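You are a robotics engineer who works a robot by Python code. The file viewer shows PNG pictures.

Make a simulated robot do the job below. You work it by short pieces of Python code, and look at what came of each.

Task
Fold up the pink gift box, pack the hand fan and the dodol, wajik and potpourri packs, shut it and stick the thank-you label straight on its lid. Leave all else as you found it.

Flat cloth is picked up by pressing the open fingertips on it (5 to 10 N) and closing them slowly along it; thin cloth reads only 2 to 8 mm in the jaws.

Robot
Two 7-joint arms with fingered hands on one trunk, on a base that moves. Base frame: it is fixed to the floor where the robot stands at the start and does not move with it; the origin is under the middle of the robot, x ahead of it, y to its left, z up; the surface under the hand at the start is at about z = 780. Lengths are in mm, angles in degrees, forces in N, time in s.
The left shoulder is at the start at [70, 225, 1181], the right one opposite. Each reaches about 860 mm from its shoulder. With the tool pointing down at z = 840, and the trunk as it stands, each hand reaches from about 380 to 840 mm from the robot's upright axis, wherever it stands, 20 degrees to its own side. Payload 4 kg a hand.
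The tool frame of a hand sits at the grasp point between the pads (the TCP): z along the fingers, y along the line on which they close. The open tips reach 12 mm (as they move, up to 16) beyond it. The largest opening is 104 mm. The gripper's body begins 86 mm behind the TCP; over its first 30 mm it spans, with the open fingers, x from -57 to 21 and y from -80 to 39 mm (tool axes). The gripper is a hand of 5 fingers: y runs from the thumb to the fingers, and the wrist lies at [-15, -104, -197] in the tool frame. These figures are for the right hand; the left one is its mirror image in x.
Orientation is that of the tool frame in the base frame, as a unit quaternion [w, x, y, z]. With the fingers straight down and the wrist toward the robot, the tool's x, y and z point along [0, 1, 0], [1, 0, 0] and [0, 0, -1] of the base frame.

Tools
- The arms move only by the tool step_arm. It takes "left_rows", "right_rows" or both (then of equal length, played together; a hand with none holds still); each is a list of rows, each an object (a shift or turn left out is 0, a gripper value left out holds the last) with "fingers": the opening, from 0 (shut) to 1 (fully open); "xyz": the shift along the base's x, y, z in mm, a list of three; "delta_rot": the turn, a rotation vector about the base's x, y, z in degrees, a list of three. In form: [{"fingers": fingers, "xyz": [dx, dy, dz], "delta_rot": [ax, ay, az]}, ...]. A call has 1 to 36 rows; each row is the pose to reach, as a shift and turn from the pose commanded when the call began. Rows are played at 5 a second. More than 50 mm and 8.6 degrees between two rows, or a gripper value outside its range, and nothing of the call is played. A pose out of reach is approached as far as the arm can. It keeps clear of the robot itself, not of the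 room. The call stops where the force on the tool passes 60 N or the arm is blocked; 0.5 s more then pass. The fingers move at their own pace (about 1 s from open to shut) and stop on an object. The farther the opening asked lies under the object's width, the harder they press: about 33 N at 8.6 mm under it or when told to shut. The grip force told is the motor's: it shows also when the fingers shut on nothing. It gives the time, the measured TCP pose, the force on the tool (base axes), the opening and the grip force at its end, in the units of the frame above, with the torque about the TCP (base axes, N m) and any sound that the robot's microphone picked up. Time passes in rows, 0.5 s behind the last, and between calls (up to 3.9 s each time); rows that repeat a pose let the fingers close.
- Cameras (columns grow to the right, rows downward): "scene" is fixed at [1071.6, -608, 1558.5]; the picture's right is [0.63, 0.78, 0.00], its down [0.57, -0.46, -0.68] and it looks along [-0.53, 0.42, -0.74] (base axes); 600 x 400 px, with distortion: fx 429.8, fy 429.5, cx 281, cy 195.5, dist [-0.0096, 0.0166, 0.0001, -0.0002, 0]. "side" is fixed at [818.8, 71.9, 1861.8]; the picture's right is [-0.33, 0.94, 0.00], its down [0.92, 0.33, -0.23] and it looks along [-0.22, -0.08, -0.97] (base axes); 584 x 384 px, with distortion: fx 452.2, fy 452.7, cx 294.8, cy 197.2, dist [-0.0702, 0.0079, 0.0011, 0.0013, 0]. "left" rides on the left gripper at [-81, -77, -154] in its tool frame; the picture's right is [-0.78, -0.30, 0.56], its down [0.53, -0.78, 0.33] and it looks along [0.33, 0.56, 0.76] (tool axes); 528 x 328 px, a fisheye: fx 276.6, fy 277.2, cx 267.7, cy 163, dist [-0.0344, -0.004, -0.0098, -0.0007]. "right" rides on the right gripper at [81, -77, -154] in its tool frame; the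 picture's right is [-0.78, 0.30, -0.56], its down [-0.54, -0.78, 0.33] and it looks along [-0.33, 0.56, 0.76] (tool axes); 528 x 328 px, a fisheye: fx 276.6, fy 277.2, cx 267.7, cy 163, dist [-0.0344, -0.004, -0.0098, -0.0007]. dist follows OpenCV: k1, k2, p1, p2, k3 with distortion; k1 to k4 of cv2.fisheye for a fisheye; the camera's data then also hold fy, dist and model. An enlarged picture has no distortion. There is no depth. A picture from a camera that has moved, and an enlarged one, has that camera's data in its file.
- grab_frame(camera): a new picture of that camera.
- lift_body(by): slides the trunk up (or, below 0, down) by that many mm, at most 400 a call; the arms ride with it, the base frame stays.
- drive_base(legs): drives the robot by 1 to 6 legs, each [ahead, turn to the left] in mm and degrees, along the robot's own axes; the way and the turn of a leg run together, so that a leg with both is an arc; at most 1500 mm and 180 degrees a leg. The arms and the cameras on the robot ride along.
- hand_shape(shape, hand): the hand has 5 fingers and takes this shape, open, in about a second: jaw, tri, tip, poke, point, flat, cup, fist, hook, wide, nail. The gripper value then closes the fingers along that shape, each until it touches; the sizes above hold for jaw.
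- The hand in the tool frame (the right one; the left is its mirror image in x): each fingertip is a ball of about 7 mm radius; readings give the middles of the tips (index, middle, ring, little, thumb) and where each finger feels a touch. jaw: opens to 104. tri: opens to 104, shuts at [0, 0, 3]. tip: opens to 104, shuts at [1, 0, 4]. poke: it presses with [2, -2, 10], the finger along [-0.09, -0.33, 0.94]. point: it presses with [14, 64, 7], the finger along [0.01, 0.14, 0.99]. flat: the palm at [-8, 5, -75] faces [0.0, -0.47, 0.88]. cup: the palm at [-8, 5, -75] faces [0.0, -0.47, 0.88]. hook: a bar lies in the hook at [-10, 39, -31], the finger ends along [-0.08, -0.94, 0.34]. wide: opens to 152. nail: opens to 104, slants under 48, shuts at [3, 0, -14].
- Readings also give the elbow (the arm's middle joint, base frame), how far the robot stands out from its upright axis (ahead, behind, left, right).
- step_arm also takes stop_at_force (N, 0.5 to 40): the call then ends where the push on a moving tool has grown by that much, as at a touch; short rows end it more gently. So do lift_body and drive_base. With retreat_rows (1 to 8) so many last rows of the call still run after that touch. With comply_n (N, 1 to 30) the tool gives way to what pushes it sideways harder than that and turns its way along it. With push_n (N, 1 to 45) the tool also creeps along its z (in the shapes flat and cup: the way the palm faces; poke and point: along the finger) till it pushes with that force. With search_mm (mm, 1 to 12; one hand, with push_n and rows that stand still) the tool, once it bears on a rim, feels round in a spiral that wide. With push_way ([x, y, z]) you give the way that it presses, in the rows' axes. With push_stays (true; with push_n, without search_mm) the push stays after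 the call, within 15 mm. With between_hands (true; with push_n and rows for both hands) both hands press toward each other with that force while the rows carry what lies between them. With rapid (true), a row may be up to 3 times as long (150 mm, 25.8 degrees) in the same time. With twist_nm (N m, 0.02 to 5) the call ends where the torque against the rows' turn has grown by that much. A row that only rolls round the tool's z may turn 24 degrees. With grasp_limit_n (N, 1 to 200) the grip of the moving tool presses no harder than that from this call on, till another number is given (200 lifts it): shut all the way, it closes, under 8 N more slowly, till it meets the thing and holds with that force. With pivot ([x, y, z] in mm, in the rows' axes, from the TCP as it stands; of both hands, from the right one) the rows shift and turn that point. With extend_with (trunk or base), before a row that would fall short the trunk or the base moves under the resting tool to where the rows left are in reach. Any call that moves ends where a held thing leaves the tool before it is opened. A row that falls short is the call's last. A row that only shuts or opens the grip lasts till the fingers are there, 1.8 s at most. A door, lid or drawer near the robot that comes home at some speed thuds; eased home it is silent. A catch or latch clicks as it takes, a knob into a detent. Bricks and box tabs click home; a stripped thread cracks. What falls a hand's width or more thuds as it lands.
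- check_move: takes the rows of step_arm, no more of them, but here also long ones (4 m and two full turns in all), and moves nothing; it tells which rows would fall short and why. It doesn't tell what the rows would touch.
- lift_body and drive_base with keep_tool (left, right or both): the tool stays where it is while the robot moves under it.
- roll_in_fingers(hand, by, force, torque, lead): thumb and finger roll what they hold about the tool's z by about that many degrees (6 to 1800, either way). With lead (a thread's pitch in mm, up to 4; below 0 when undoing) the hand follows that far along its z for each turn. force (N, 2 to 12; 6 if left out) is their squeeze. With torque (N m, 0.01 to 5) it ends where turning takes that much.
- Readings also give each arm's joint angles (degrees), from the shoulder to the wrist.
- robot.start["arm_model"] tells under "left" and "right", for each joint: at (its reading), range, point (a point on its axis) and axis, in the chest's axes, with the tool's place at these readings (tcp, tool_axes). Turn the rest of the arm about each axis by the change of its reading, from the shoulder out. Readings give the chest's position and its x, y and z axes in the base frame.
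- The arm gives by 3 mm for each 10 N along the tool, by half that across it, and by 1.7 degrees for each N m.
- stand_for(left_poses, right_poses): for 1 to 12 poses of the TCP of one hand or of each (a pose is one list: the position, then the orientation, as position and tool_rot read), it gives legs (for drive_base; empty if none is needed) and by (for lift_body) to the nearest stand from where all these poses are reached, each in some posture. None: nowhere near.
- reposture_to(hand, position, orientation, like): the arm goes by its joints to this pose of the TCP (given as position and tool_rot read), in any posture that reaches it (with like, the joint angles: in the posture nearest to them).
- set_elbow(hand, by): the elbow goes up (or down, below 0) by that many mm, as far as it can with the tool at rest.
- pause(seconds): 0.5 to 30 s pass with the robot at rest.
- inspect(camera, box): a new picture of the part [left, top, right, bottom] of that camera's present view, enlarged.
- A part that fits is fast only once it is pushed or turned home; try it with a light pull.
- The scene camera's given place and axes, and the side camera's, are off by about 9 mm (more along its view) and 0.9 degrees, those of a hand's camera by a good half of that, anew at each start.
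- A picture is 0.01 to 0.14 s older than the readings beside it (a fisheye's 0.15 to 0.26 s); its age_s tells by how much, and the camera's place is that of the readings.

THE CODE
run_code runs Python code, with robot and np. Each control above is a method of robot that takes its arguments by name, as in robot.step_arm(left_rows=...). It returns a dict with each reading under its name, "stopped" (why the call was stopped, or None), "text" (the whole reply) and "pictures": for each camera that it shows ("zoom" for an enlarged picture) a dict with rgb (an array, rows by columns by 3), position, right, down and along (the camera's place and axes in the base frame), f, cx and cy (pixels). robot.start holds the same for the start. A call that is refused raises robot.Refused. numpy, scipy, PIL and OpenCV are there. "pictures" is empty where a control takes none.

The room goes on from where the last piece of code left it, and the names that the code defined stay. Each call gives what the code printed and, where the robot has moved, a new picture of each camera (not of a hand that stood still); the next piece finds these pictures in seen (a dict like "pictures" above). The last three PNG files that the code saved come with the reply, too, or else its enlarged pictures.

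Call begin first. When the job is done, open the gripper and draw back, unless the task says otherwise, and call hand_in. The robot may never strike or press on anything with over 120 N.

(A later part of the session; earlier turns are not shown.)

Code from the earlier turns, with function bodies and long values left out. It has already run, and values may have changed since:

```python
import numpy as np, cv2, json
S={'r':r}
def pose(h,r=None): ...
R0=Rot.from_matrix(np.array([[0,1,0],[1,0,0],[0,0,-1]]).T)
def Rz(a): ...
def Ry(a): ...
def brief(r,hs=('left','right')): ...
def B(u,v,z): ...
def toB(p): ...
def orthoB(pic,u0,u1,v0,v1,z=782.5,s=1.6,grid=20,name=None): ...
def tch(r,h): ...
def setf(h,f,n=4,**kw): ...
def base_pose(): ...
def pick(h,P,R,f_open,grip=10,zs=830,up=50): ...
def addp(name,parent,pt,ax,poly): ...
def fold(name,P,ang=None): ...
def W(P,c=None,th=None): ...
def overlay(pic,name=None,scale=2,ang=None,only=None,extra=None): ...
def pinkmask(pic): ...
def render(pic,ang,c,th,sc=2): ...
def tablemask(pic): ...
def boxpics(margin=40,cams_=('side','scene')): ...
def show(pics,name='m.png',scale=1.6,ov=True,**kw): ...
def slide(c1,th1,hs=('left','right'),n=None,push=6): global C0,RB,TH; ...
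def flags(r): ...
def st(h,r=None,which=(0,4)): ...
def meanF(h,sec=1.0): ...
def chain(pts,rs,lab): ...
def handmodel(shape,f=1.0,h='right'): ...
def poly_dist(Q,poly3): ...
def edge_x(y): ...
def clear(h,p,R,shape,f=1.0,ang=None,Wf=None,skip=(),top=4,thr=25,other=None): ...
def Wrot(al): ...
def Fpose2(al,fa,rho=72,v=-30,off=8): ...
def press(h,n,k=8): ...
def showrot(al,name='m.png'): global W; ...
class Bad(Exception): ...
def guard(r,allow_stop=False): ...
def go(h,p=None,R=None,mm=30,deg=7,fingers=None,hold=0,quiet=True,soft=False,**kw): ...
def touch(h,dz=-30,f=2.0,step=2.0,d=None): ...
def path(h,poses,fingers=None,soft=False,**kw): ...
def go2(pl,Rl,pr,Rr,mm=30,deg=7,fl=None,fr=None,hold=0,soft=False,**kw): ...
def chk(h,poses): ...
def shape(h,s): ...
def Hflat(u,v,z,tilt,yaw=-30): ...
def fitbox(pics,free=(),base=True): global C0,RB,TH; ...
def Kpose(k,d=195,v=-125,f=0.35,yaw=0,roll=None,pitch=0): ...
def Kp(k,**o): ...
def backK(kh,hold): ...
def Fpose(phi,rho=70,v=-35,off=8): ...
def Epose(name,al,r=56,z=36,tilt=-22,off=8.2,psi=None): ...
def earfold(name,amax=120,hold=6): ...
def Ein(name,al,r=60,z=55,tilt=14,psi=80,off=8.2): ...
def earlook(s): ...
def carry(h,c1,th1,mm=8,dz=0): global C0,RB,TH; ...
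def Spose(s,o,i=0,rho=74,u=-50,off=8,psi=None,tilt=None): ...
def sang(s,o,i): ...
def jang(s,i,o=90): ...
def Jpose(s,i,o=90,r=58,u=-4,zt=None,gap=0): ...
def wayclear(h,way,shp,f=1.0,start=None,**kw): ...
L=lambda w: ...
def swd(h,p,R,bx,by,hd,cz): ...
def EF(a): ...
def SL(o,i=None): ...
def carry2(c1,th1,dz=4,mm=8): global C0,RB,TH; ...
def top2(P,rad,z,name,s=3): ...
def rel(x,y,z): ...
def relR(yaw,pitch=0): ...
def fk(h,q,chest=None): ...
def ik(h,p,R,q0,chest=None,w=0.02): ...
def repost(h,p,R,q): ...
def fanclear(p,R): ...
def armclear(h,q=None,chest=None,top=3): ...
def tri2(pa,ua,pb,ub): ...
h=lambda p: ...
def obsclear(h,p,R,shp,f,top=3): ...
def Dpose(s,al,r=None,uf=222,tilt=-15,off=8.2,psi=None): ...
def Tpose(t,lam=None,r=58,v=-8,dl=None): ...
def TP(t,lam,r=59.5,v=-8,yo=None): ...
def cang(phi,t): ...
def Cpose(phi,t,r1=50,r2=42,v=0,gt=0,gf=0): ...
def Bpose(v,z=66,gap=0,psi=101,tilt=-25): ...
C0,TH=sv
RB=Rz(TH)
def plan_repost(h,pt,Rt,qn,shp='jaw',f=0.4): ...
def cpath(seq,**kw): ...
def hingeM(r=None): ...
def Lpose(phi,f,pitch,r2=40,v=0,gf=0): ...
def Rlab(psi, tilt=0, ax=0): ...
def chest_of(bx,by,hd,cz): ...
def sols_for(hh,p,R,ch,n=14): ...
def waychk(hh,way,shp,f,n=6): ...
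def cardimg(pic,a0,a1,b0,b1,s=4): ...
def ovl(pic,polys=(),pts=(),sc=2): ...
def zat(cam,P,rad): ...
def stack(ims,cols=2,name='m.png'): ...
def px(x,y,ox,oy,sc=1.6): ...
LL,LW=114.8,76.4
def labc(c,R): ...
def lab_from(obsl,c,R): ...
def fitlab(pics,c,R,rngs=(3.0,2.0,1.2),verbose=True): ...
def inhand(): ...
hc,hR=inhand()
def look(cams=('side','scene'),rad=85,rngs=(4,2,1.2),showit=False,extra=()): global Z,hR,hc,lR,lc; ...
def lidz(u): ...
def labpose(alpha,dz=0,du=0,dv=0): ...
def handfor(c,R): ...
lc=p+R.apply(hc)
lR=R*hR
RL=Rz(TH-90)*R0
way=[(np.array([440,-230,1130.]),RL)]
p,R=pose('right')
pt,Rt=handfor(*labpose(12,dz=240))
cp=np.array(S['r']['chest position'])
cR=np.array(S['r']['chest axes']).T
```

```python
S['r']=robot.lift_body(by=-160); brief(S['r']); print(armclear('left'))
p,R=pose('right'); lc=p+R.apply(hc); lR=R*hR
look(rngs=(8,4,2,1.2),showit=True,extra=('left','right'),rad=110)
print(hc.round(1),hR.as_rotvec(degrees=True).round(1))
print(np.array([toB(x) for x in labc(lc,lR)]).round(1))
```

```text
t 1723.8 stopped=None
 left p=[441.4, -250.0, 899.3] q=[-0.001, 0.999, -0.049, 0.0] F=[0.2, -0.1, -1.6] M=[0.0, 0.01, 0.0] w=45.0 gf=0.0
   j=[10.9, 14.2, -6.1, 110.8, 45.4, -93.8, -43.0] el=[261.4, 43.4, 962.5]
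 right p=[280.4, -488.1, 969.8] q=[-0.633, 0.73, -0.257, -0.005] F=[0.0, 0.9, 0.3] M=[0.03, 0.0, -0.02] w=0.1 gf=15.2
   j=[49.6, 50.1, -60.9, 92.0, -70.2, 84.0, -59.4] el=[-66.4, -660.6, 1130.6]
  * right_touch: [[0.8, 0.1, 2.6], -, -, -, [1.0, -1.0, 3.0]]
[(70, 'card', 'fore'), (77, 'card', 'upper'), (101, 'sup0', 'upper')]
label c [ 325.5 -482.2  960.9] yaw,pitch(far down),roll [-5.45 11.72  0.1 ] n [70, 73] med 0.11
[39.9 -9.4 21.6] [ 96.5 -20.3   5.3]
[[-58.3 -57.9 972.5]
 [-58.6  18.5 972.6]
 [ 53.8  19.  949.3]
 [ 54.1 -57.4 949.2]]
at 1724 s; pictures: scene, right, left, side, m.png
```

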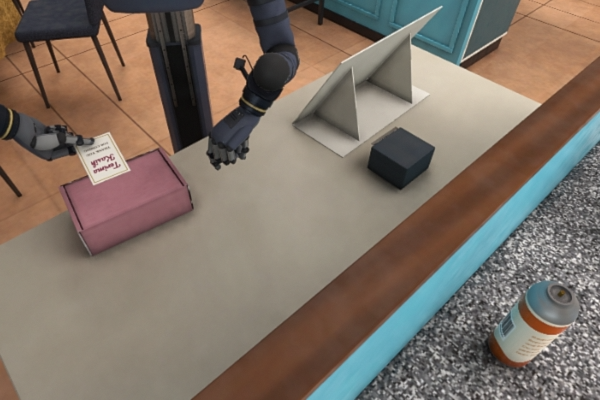

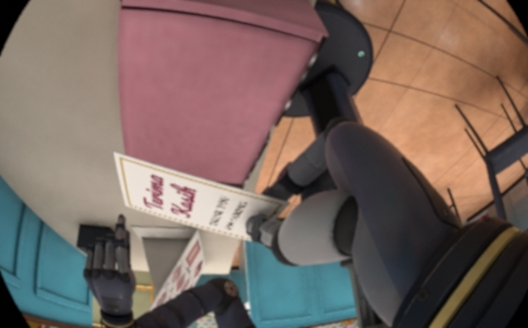

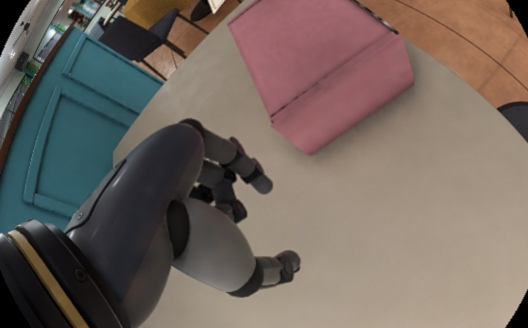

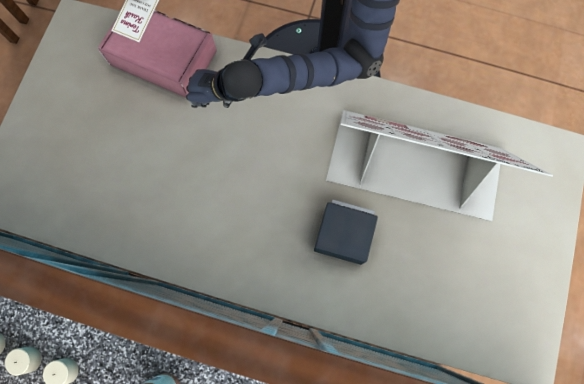

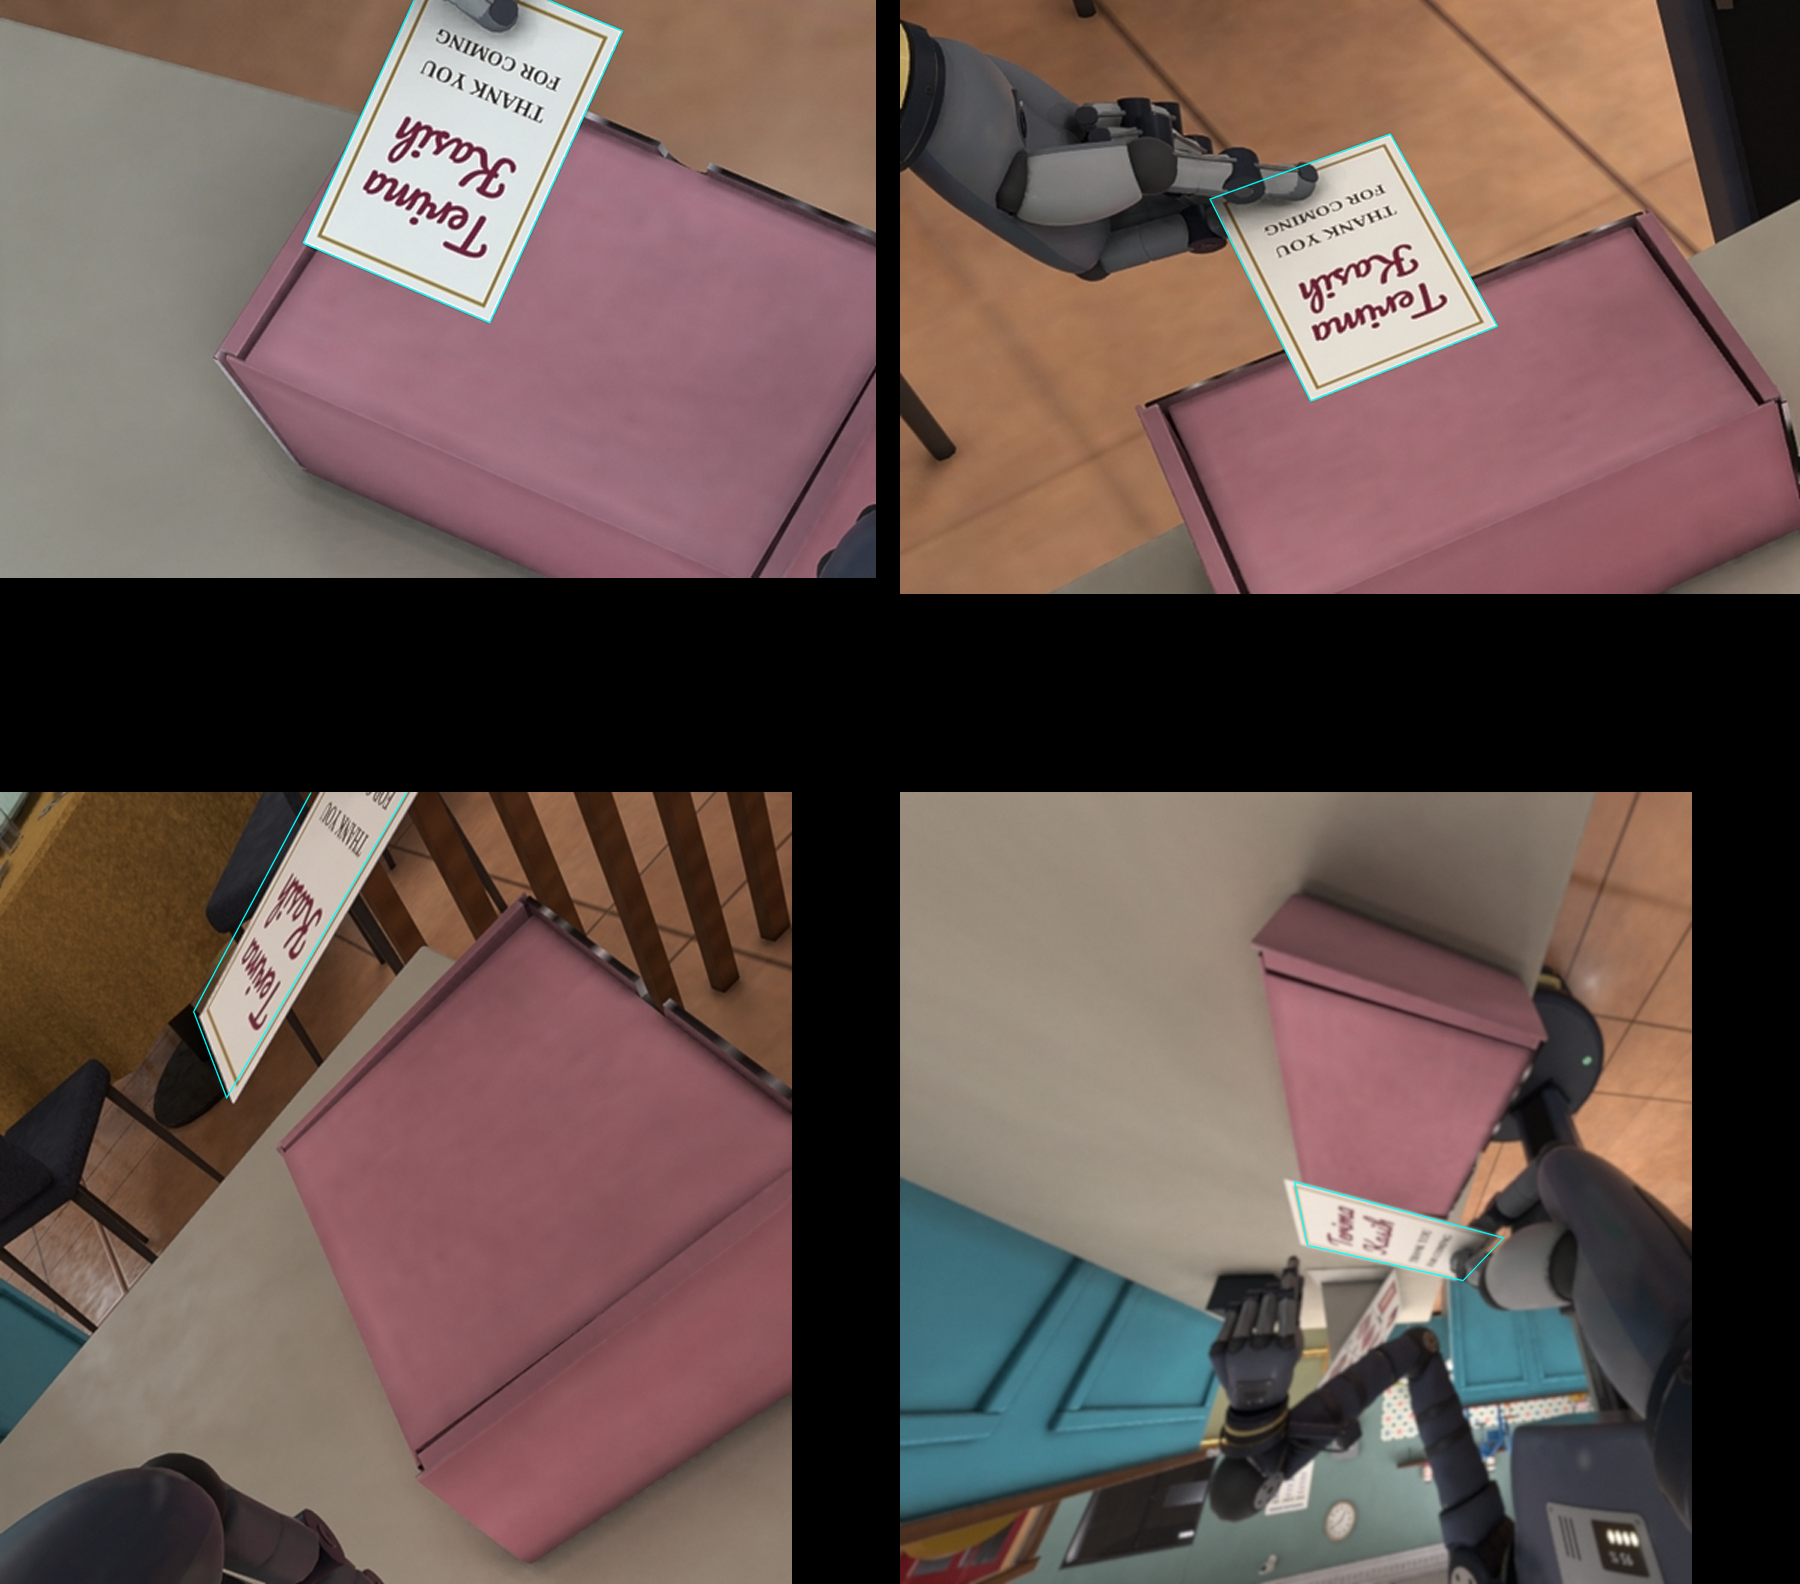

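```python
C0r,THr=C0.copy(),TH
ps=boxpics()
fitbox(ps); C0c,THc=C0.copy(),TH
print('robot-ish',C0r,THr,'cam',C0c,THc)
ims=[]
for pic in ps:
    ims.append(np.array(orthoB(pic,-100,100,-140,140,z=866.5,s=3.2,grid=20)))
print([getattr(i,'shape',None) for i in ims])
try: stack(ims)
except Exception as e: print(e)
```

```text
C0 [ 330.12 -462.6 ] TH -5.8 {}
robot-ish [ 329.64 -463.08    0.  ] -5.749999999999999 cam [ 330.12 -462.6     0.  ] -5.839999999999999
[(640, 896, 3), (640, 896, 3)]
at 1724 s; pictures: m.png
```

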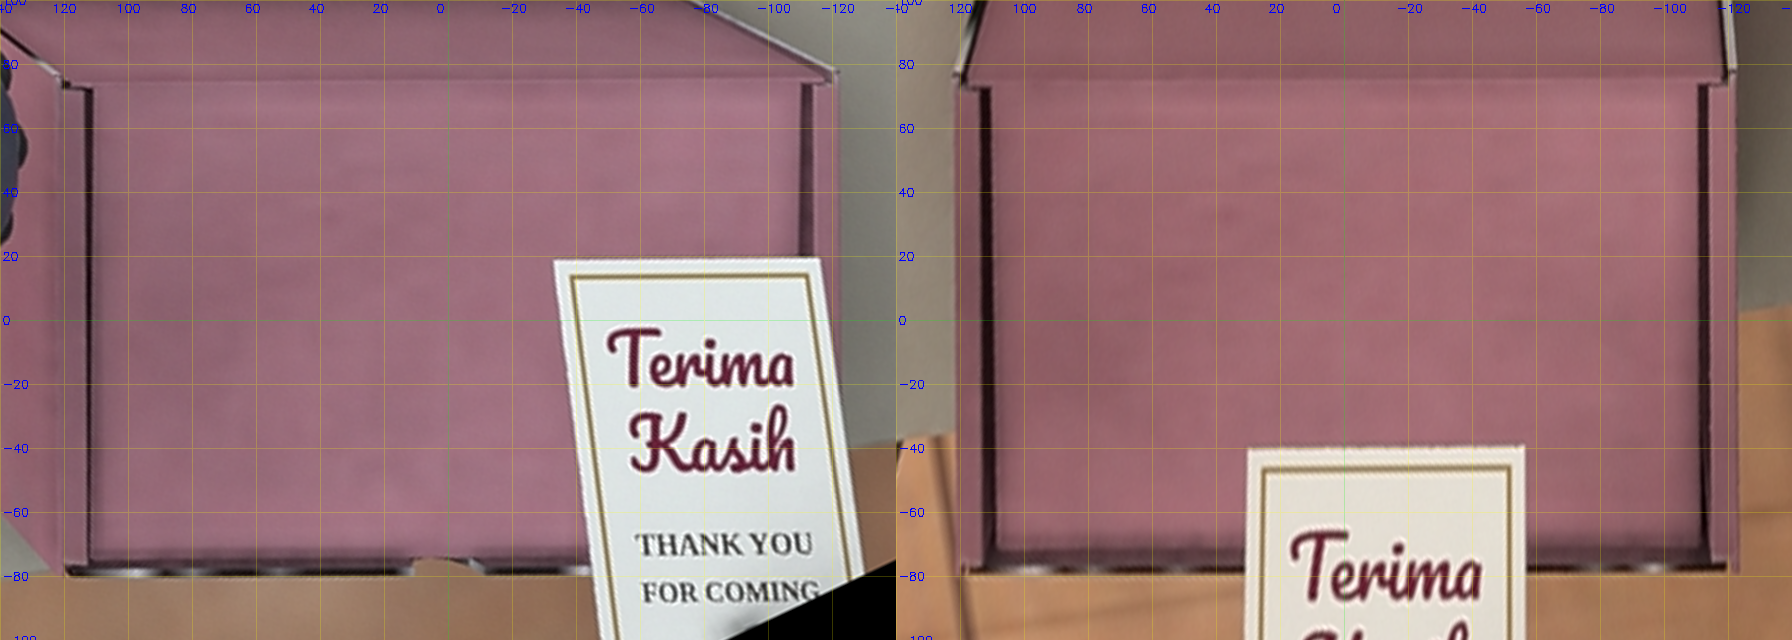

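```python
UF=56.0; VC=-19.6; DY=0.2
def labpose(alpha,dz=0,du=0,dv=0):
    R=RB*Rz(DY)*Ry(alpha)
    e=B(UF+du,VC+dv,lidz(UF)+dz)
    return e-R.apply([LL/2,0,0]),R
def rep():
    Q=np.array([toB(x) for x in labc(lc,lR)])
    print('  corners B',Q.round(1).tolist(),'rel',(RB.inv()*lR).as_euler('ZYX',degrees=True).round(2),'inhand',hR.as_rotvec(degrees=True).round(1),hc.round(1))
def predict():
    global lc,lR
    p,R=pose('right'); lc=p+R.apply(hc); lR=R*hR
def hclear(p,R):
    P,Rr,lab=handmodel('tip',0.0,'right')
    Q=np.array([toB(x) for x in p+R.apply(P)])
    dx=np.maximum(abs(Q[:,0])-78,0); dy=np.maximum(abs(Q[:,1])-123,0); dzz=np.maximum(Q[:,2]-867,0)
    d=np.sqrt(dx**2+dy**2+dzz**2)-Rr; i=np.argsort(d)[:3]
    return [(lab[k],round(float(d[k]),1),Q[k].round().tolist()) for k in i]
for al in (15,17,19): print(al,hclear(*handfor(*labpose(al))))
pt,Rt=handfor(*labpose(17,dz=20))
go('right',pt,Rt,mm=5,deg=2,stop_at_force=3); go('right',pt,Rt,hold=3)
brief(S['r'],('right',))
predict(); look(showit=True,extra=('left','right'),rad=110); rep()
```

```text
15 [('mi1', -1.2, [-71.0, -60.0, 874.0]), ('mi0', 0.2, [-72.0, -66.0, 875.0]), ('mi0', 1.4, [-74.0, -73.0, 877.0])]
17 [('mi1', 3.2, [-71.0, -60.0, 878.0]), ('mi0', 4.6, [-72.0, -66.0, 880.0]), ('mi0', 5.9, [-73.0, -73.0, 881.0])]
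19 [('mi1', 7.6, [-70.0, -60.0, 883.0]), ('mi0', 9.1, [-72.0, -66.0, 884.0]), ('ix1', 10.1, [-52.0, -69.0, 885.0])]
t 1727.5 stopped=None
 right p=[284.4, -487.7, 915.4] q=[-0.622, 0.726, -0.289, -0.039] F=[0.1, 0.6, 1.1] M=[0.0, -0.02, -0.02] w=0.1 gf=15.0
   j=[48.3, 45.0, -64.0, 83.3, -72.4, 85.2, -61.1] el=[-42.6, -648.5, 1113.5]
  * left_mean force: [0.1, 0.22, 0.13]
  * right_mean force: [0.0, 0.44, -0.1]
  * right_touch: [[0.7, -0.4, 2.9], -, -, -, [1.4, -0.9, 3.1]]
  * right joints allow a turn about the tool's z of: [70.0, -100.0]
label c [ 328.5 -482.9  903.1] yaw,pitch(far down),roll [-5.85 17.18 -0.04] n [75, 73] med 0.1
  corners B [[-54.3, -58.5, 920.1], [-54.3, 17.9, 920.1], [55.3, 17.9, 886.2], [55.3, -58.5, 886.2]] rel [-0.01 17.18 -0.04] inhand [ 96.6 -20.3   5.3] [ 39.9 -10.2  20.6]
at 1728 s; pictures: scene, right, side, m.png
```

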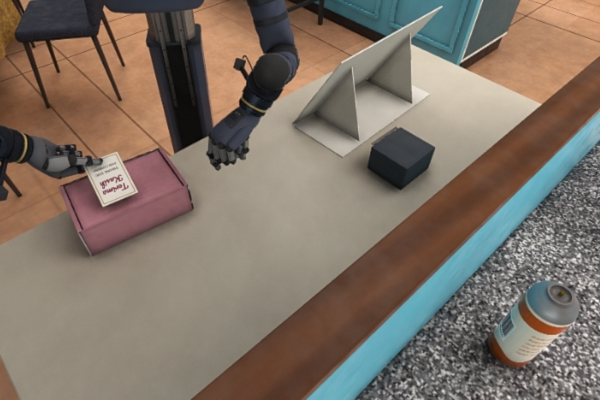

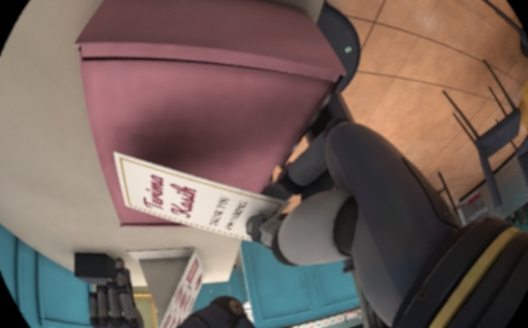

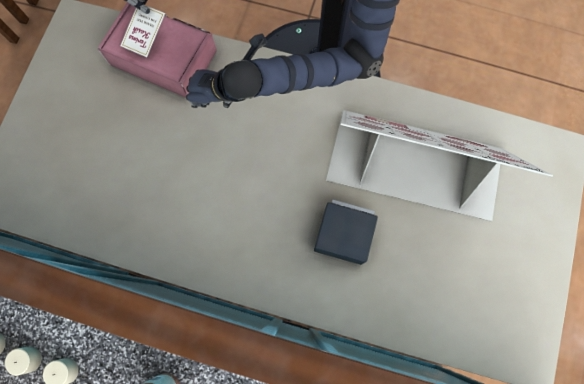

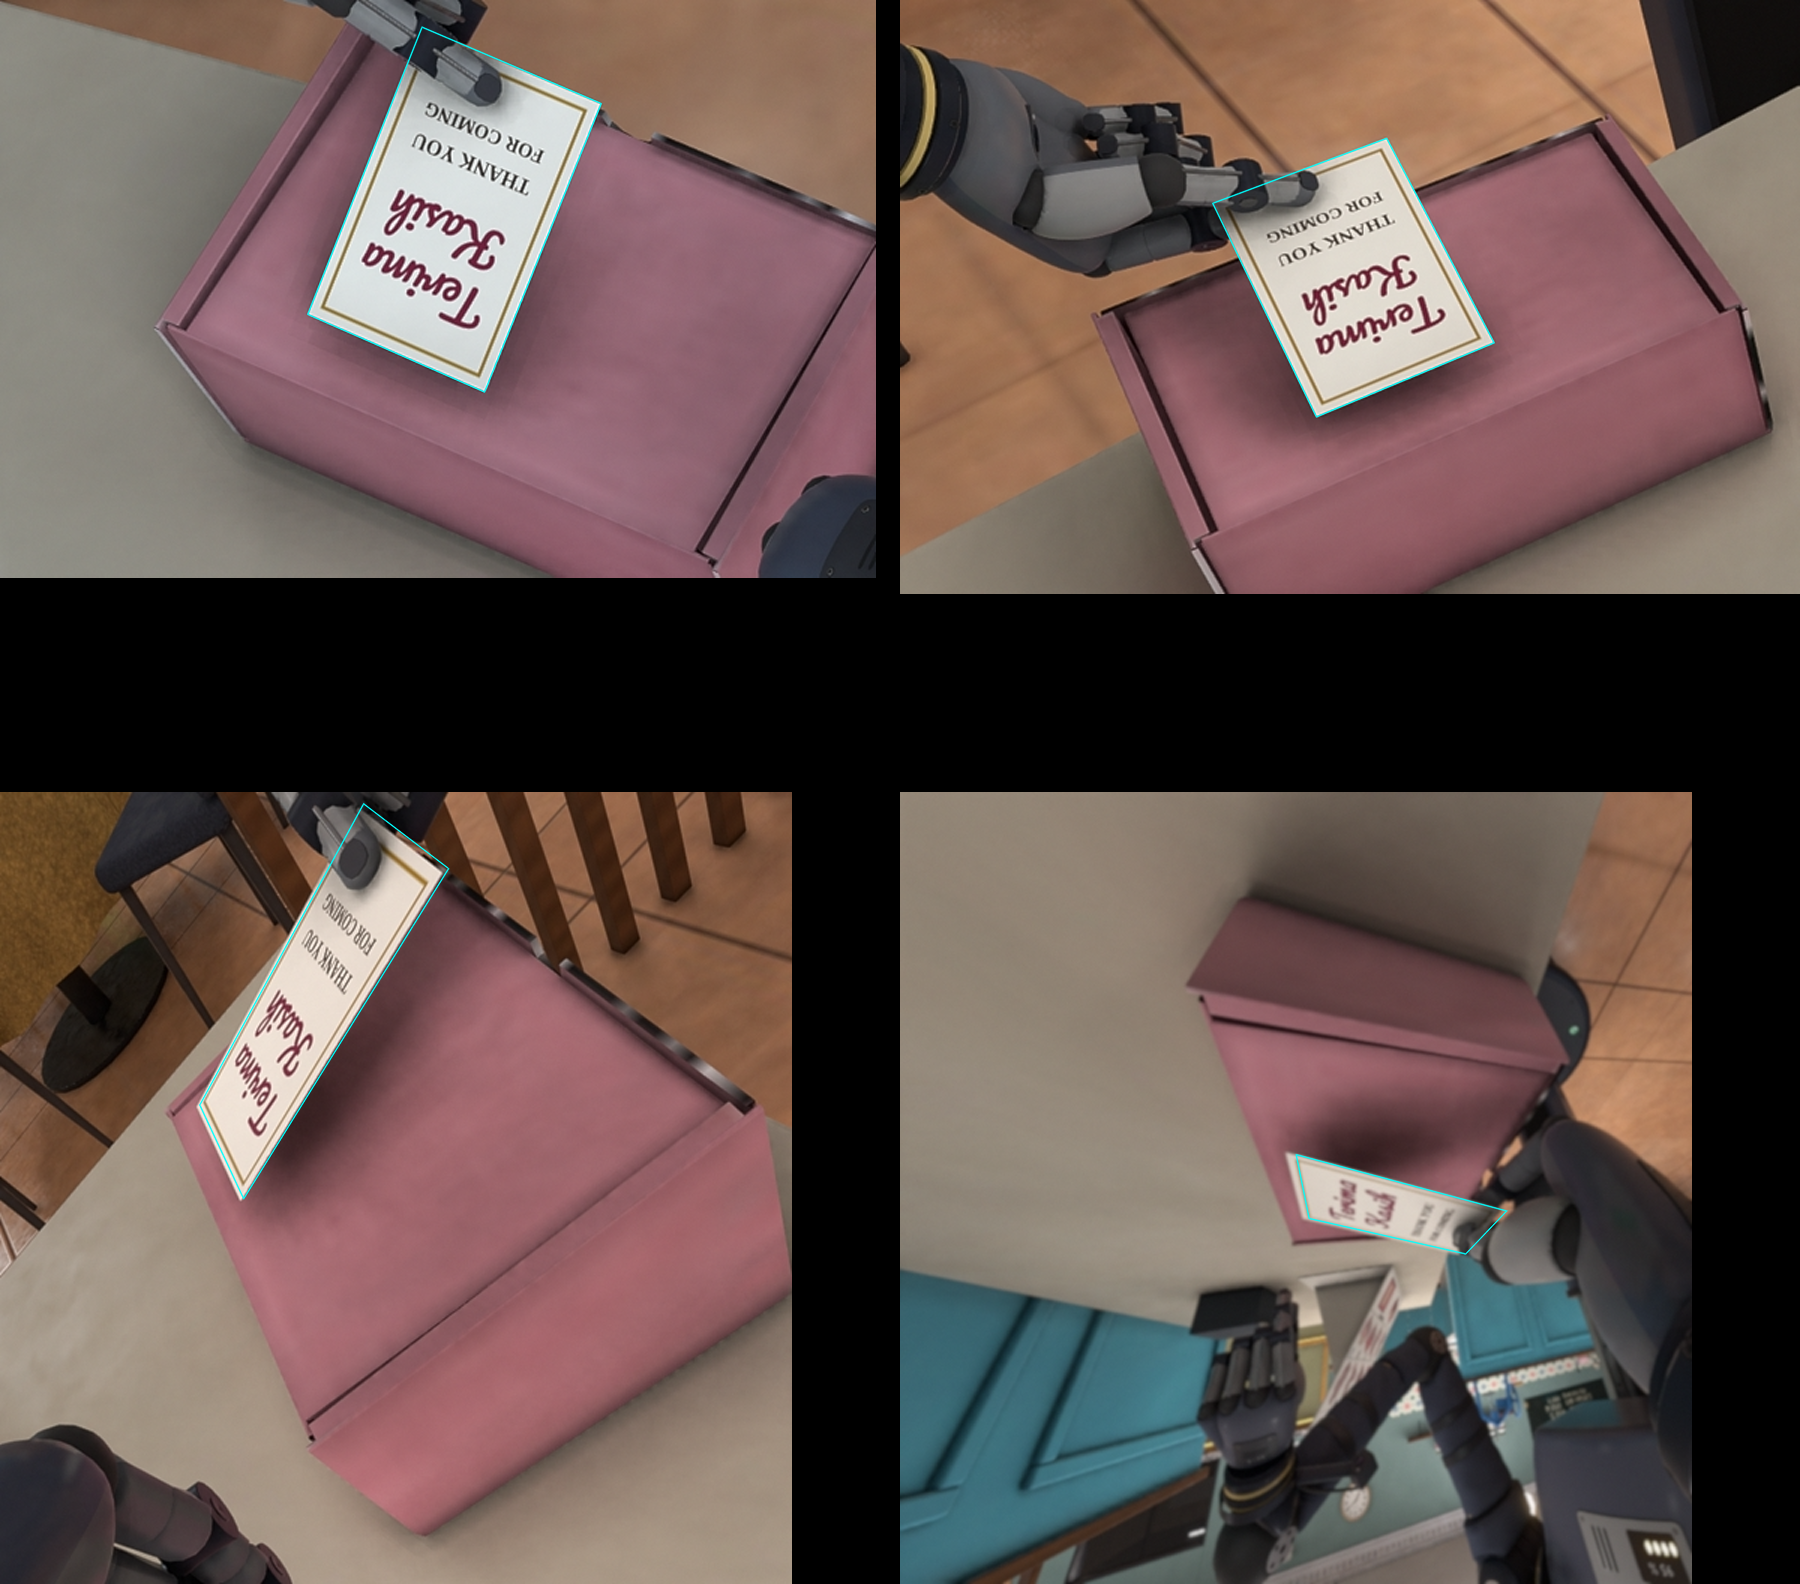

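```python
def servo(al,dz,n=2,tol=0.7):
    for k in range(n):
        c,R=labpose(al,dz=dz); p,Rh=pose('right')
        dR=R*lR.inv(); pt=c+dR.apply(p-lc); Rt=dR*Rh
        if np.linalg.norm(labc(c,R)-labc(lc,lR),axis=1).max()<tol: break
        go('right',pt,Rt,mm=3,deg=1.5,stop_at_force=3); go('right',pt,Rt,hold=3)
        predict(); look(); rep()
servo(20,8,1); servo(20,5,2)
brief(S['r'],('right',)); print(hclear(*pose('right')))
look(showit=True,extra=('left','right'),rad=80)
```

```text
label c [ 330.  -480.9  893.5] yaw,pitch(far down),roll [-5.23 20.07  0.08] n [75, 74] med 0.12
  corners B [[-51.8, -56.9, 913.1], [-52.6, 19.4, 913.2], [55.2, 20.6, 873.8], [56.0, -55.8, 873.7]] rel [ 0.61 20.07  0.08] inhand [ 96.6 -20.5   5.2] [ 40.1 -10.1  20.7]
label c [ 331.8 -482.3  891.5] yaw,pitch(far down),roll [-6.12 20.56  0.08] n [75, 74] med 0.07
  corners B [[-50.3, -57.4, 911.6], [-49.9, 19.0, 911.7], [57.6, 18.5, 871.4], [57.2, -57.9, 871.3]] rel [-0.28 20.56  0.08] inhand [ 96.6 -19.8   5.4] [40.3 -9.5 21.6]
label c [ 330.9 -483.8  891. ] yaw,pitch(far down),roll [-5.64 19.49 -0.1 ] n [75, 74] med 0.07
  corners B [[-51.0, -59.4, 910.2], [-51.3, 17.0, 910.1], [56.9, 17.4, 871.8], [57.2, -59.0, 871.9]] rel [ 0.2  19.49 -0.1 ] inhand [ 96.6 -19.7   5.3] [39.8 -9.3 21.2]
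t 1732.6 stopped=None
 right p=[287.6, -489.7, 905.5] q=[-0.619, 0.726, -0.295, -0.055] F=[0.6, -0.6, 0.3] M=[-0.01, 0.0, -0.01] w=0.1 gf=15.5
   j=[48.7, 43.0, -64.8, 79.9, -72.7, 86.7, -61.9] el=[-33.2, -643.7, 1109.1]
  * left_mean force: [0.01, 0.03, 0.06]
  * right_mean force: [0.03, -0.03, -0.32]
  * right_touch: [[1.0, -0.3, 3.2], -, -, -, [0.8, -1.4, 3.0]]
  * right joints allow a turn about the tool's z of: [60.0, -100.0]
[('mi1', 13.6, [-68.0, -61.0, 889.0]), ('mi0', 15.1, [-70.0, -68.0, 890.0]), ('ix1', 16.1, [-50.0, -70.0, 891.0])]
label c [ 331.  -483.8  891.1] yaw,pitch(far down),roll [-5.64 19.46 -0.06] n [75, 74] med 0.08
at 1733 s; pictures: scene, right, side, m.png
```

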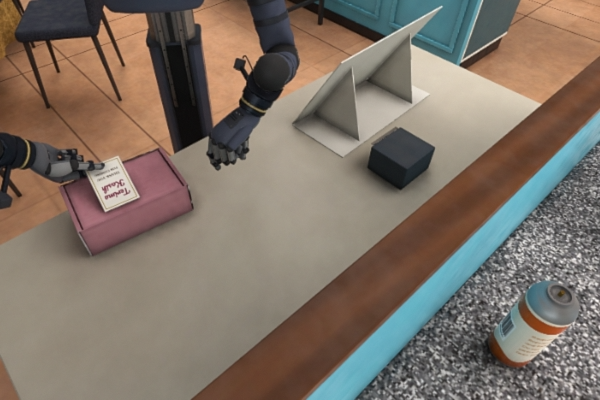

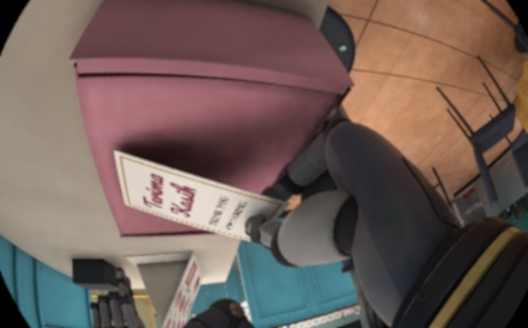

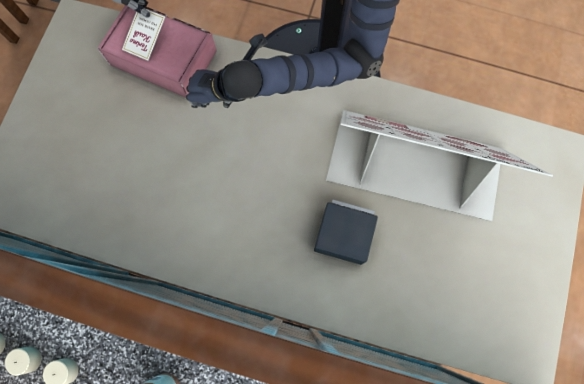

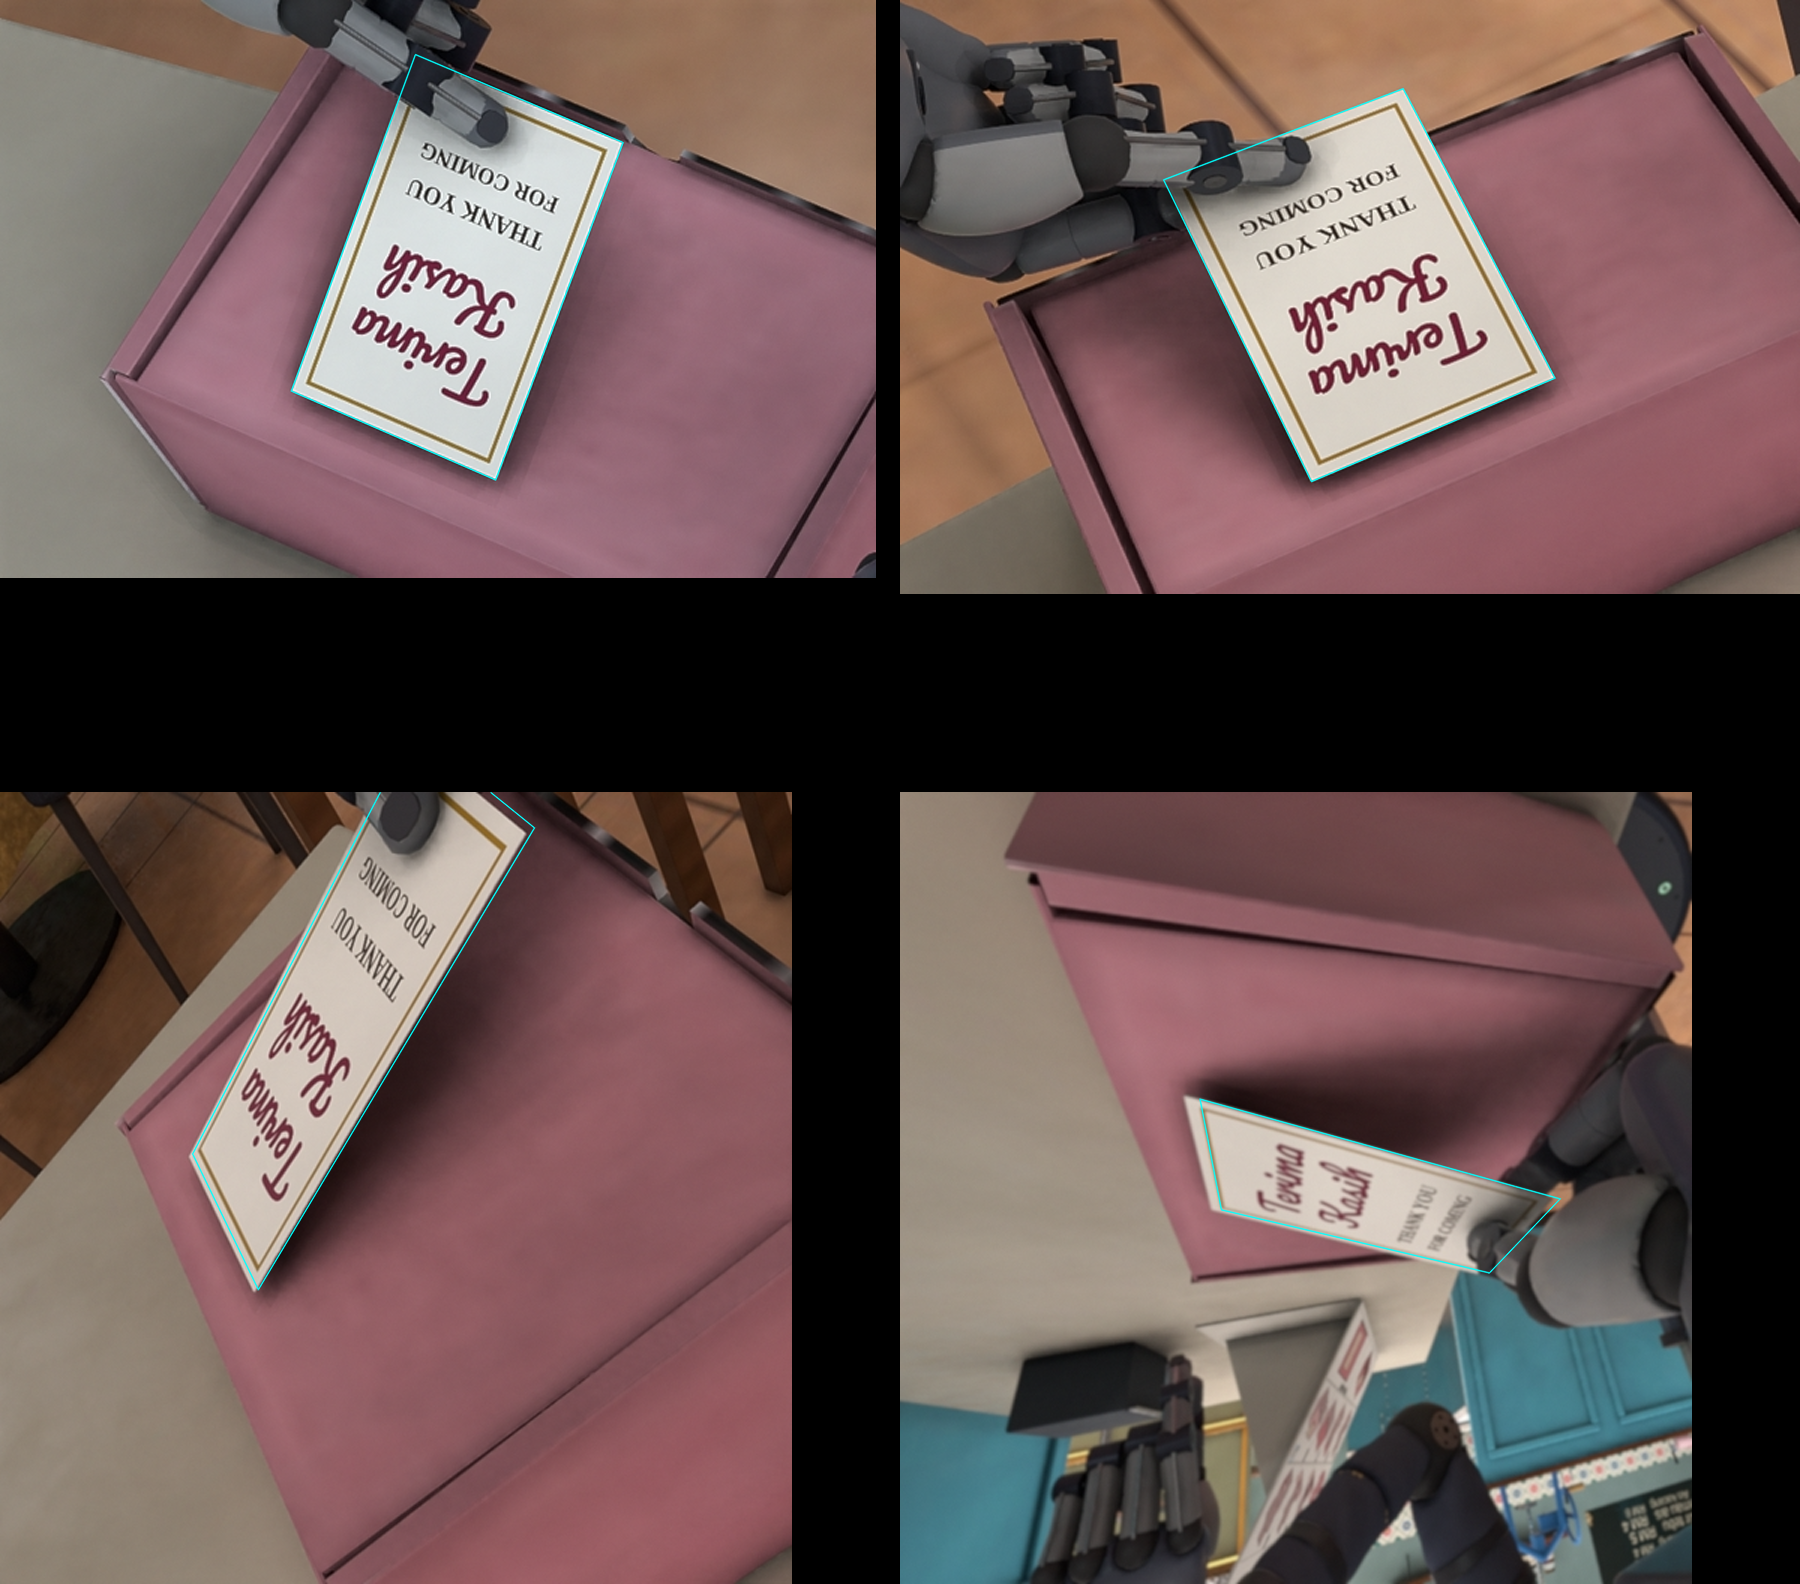

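```python
def nudge(hh,d,rot=(0,0,0),n=2,hold=2,fingers=None,**kw):
    d=RB.apply(np.array(d,float)); rot=RB.apply(np.array(rot,float))
    rows=[{'xyz':(d*min(1,(i+1)/n)).tolist(),'delta_rot':(rot*min(1,(i+1)/n)).tolist()} for i in range(n+hold)]
    if fingers is not None:
        for r_ in rows: r_['fingers']=float(fingers)
    S['r']=robot.step_arm(**{hh+'_rows':rows},**kw)
    r=S['r']; print(' ',hh,toB(np.array(r[hh+'_position'])).round(1),'F',r.get(hh+'_mean force',r[hh+'_wrist_force']),r['stopped'],[l for l in r['text'].split('\n') if 'sound' in l or 'hear' in l])
    return r
nudge('right',(-1.0,1.1,-2.5)); predict(); look(); rep()
h0=hR
for k in range(3):
    nudge('right',(0,0,-1.7)); predict(); look(); rep()
    ch=np.degrees((hR*h0.inv()).magnitude()); print('  change',round(ch,2))
    if ch>0.8: break
look(showit=True,extra=('left','right'),rad=80)
```

```text
right [-40.4 -31.3 902.8] F [0.18, 0.05, -0.33] None []
label c [ 330.  -482.8  888.3] yaw,pitch(far down),roll [-5.61 19.48 -0.12] n [75, 74] med 0.08
  corners B [[-52.0, -58.5, 907.5], [-52.3, 17.9, 907.3], [55.9, 18.3, 869.0], [56.2, -58.1, 869.2]] rel [ 0.23 19.48 -0.12] inhand [ 96.6 -19.7   5.3] [39.5 -9.3 22. ]
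  right [-42.3 -29.9 900.8] F [0.37, 0.37, -0.01] None []
label c [ 329.3 -482.4  886.9] yaw,pitch(far down),roll [-5.64 19.46 -0.07] n [75, 74] med 0.06
  corners B [[-52.7, -58.2, 906.1], [-53.0, 18.2, 906.0], [55.2, 18.6, 867.7], [55.5, -57.8, 867.8]] rel [ 0.2  19.46 -0.07] inhand [ 96.7 -19.7   5.3] [ 40.5 -10.3  21. ]
  change 0.07
  right [-41.  -30.2 899.2] F [-0.49, 0.01, 0.1] None []
label c [ 328.7 -483.3  885.2] yaw,pitch(far down),roll [-5.32 18.59 -0.04] n [75, 74] med 0.06
  corners B [[-53.3, -59.5, 903.5], [-54.0, 16.9, 903.4], [54.8, 17.9, 866.8], [55.5, -58.5, 866.9]] rel [ 0.52 18.59 -0.04] inhand [ 96.6 -20.6   4.8] [39.2 -9.2 20.1]
  change 0.93
label c [ 328.7 -483.3  885.2] yaw,pitch(far down),roll [-5.33 18.64 -0.06] n [75, 74] med 0.08
at 1735 s; pictures: scene, right, side, m.png
```

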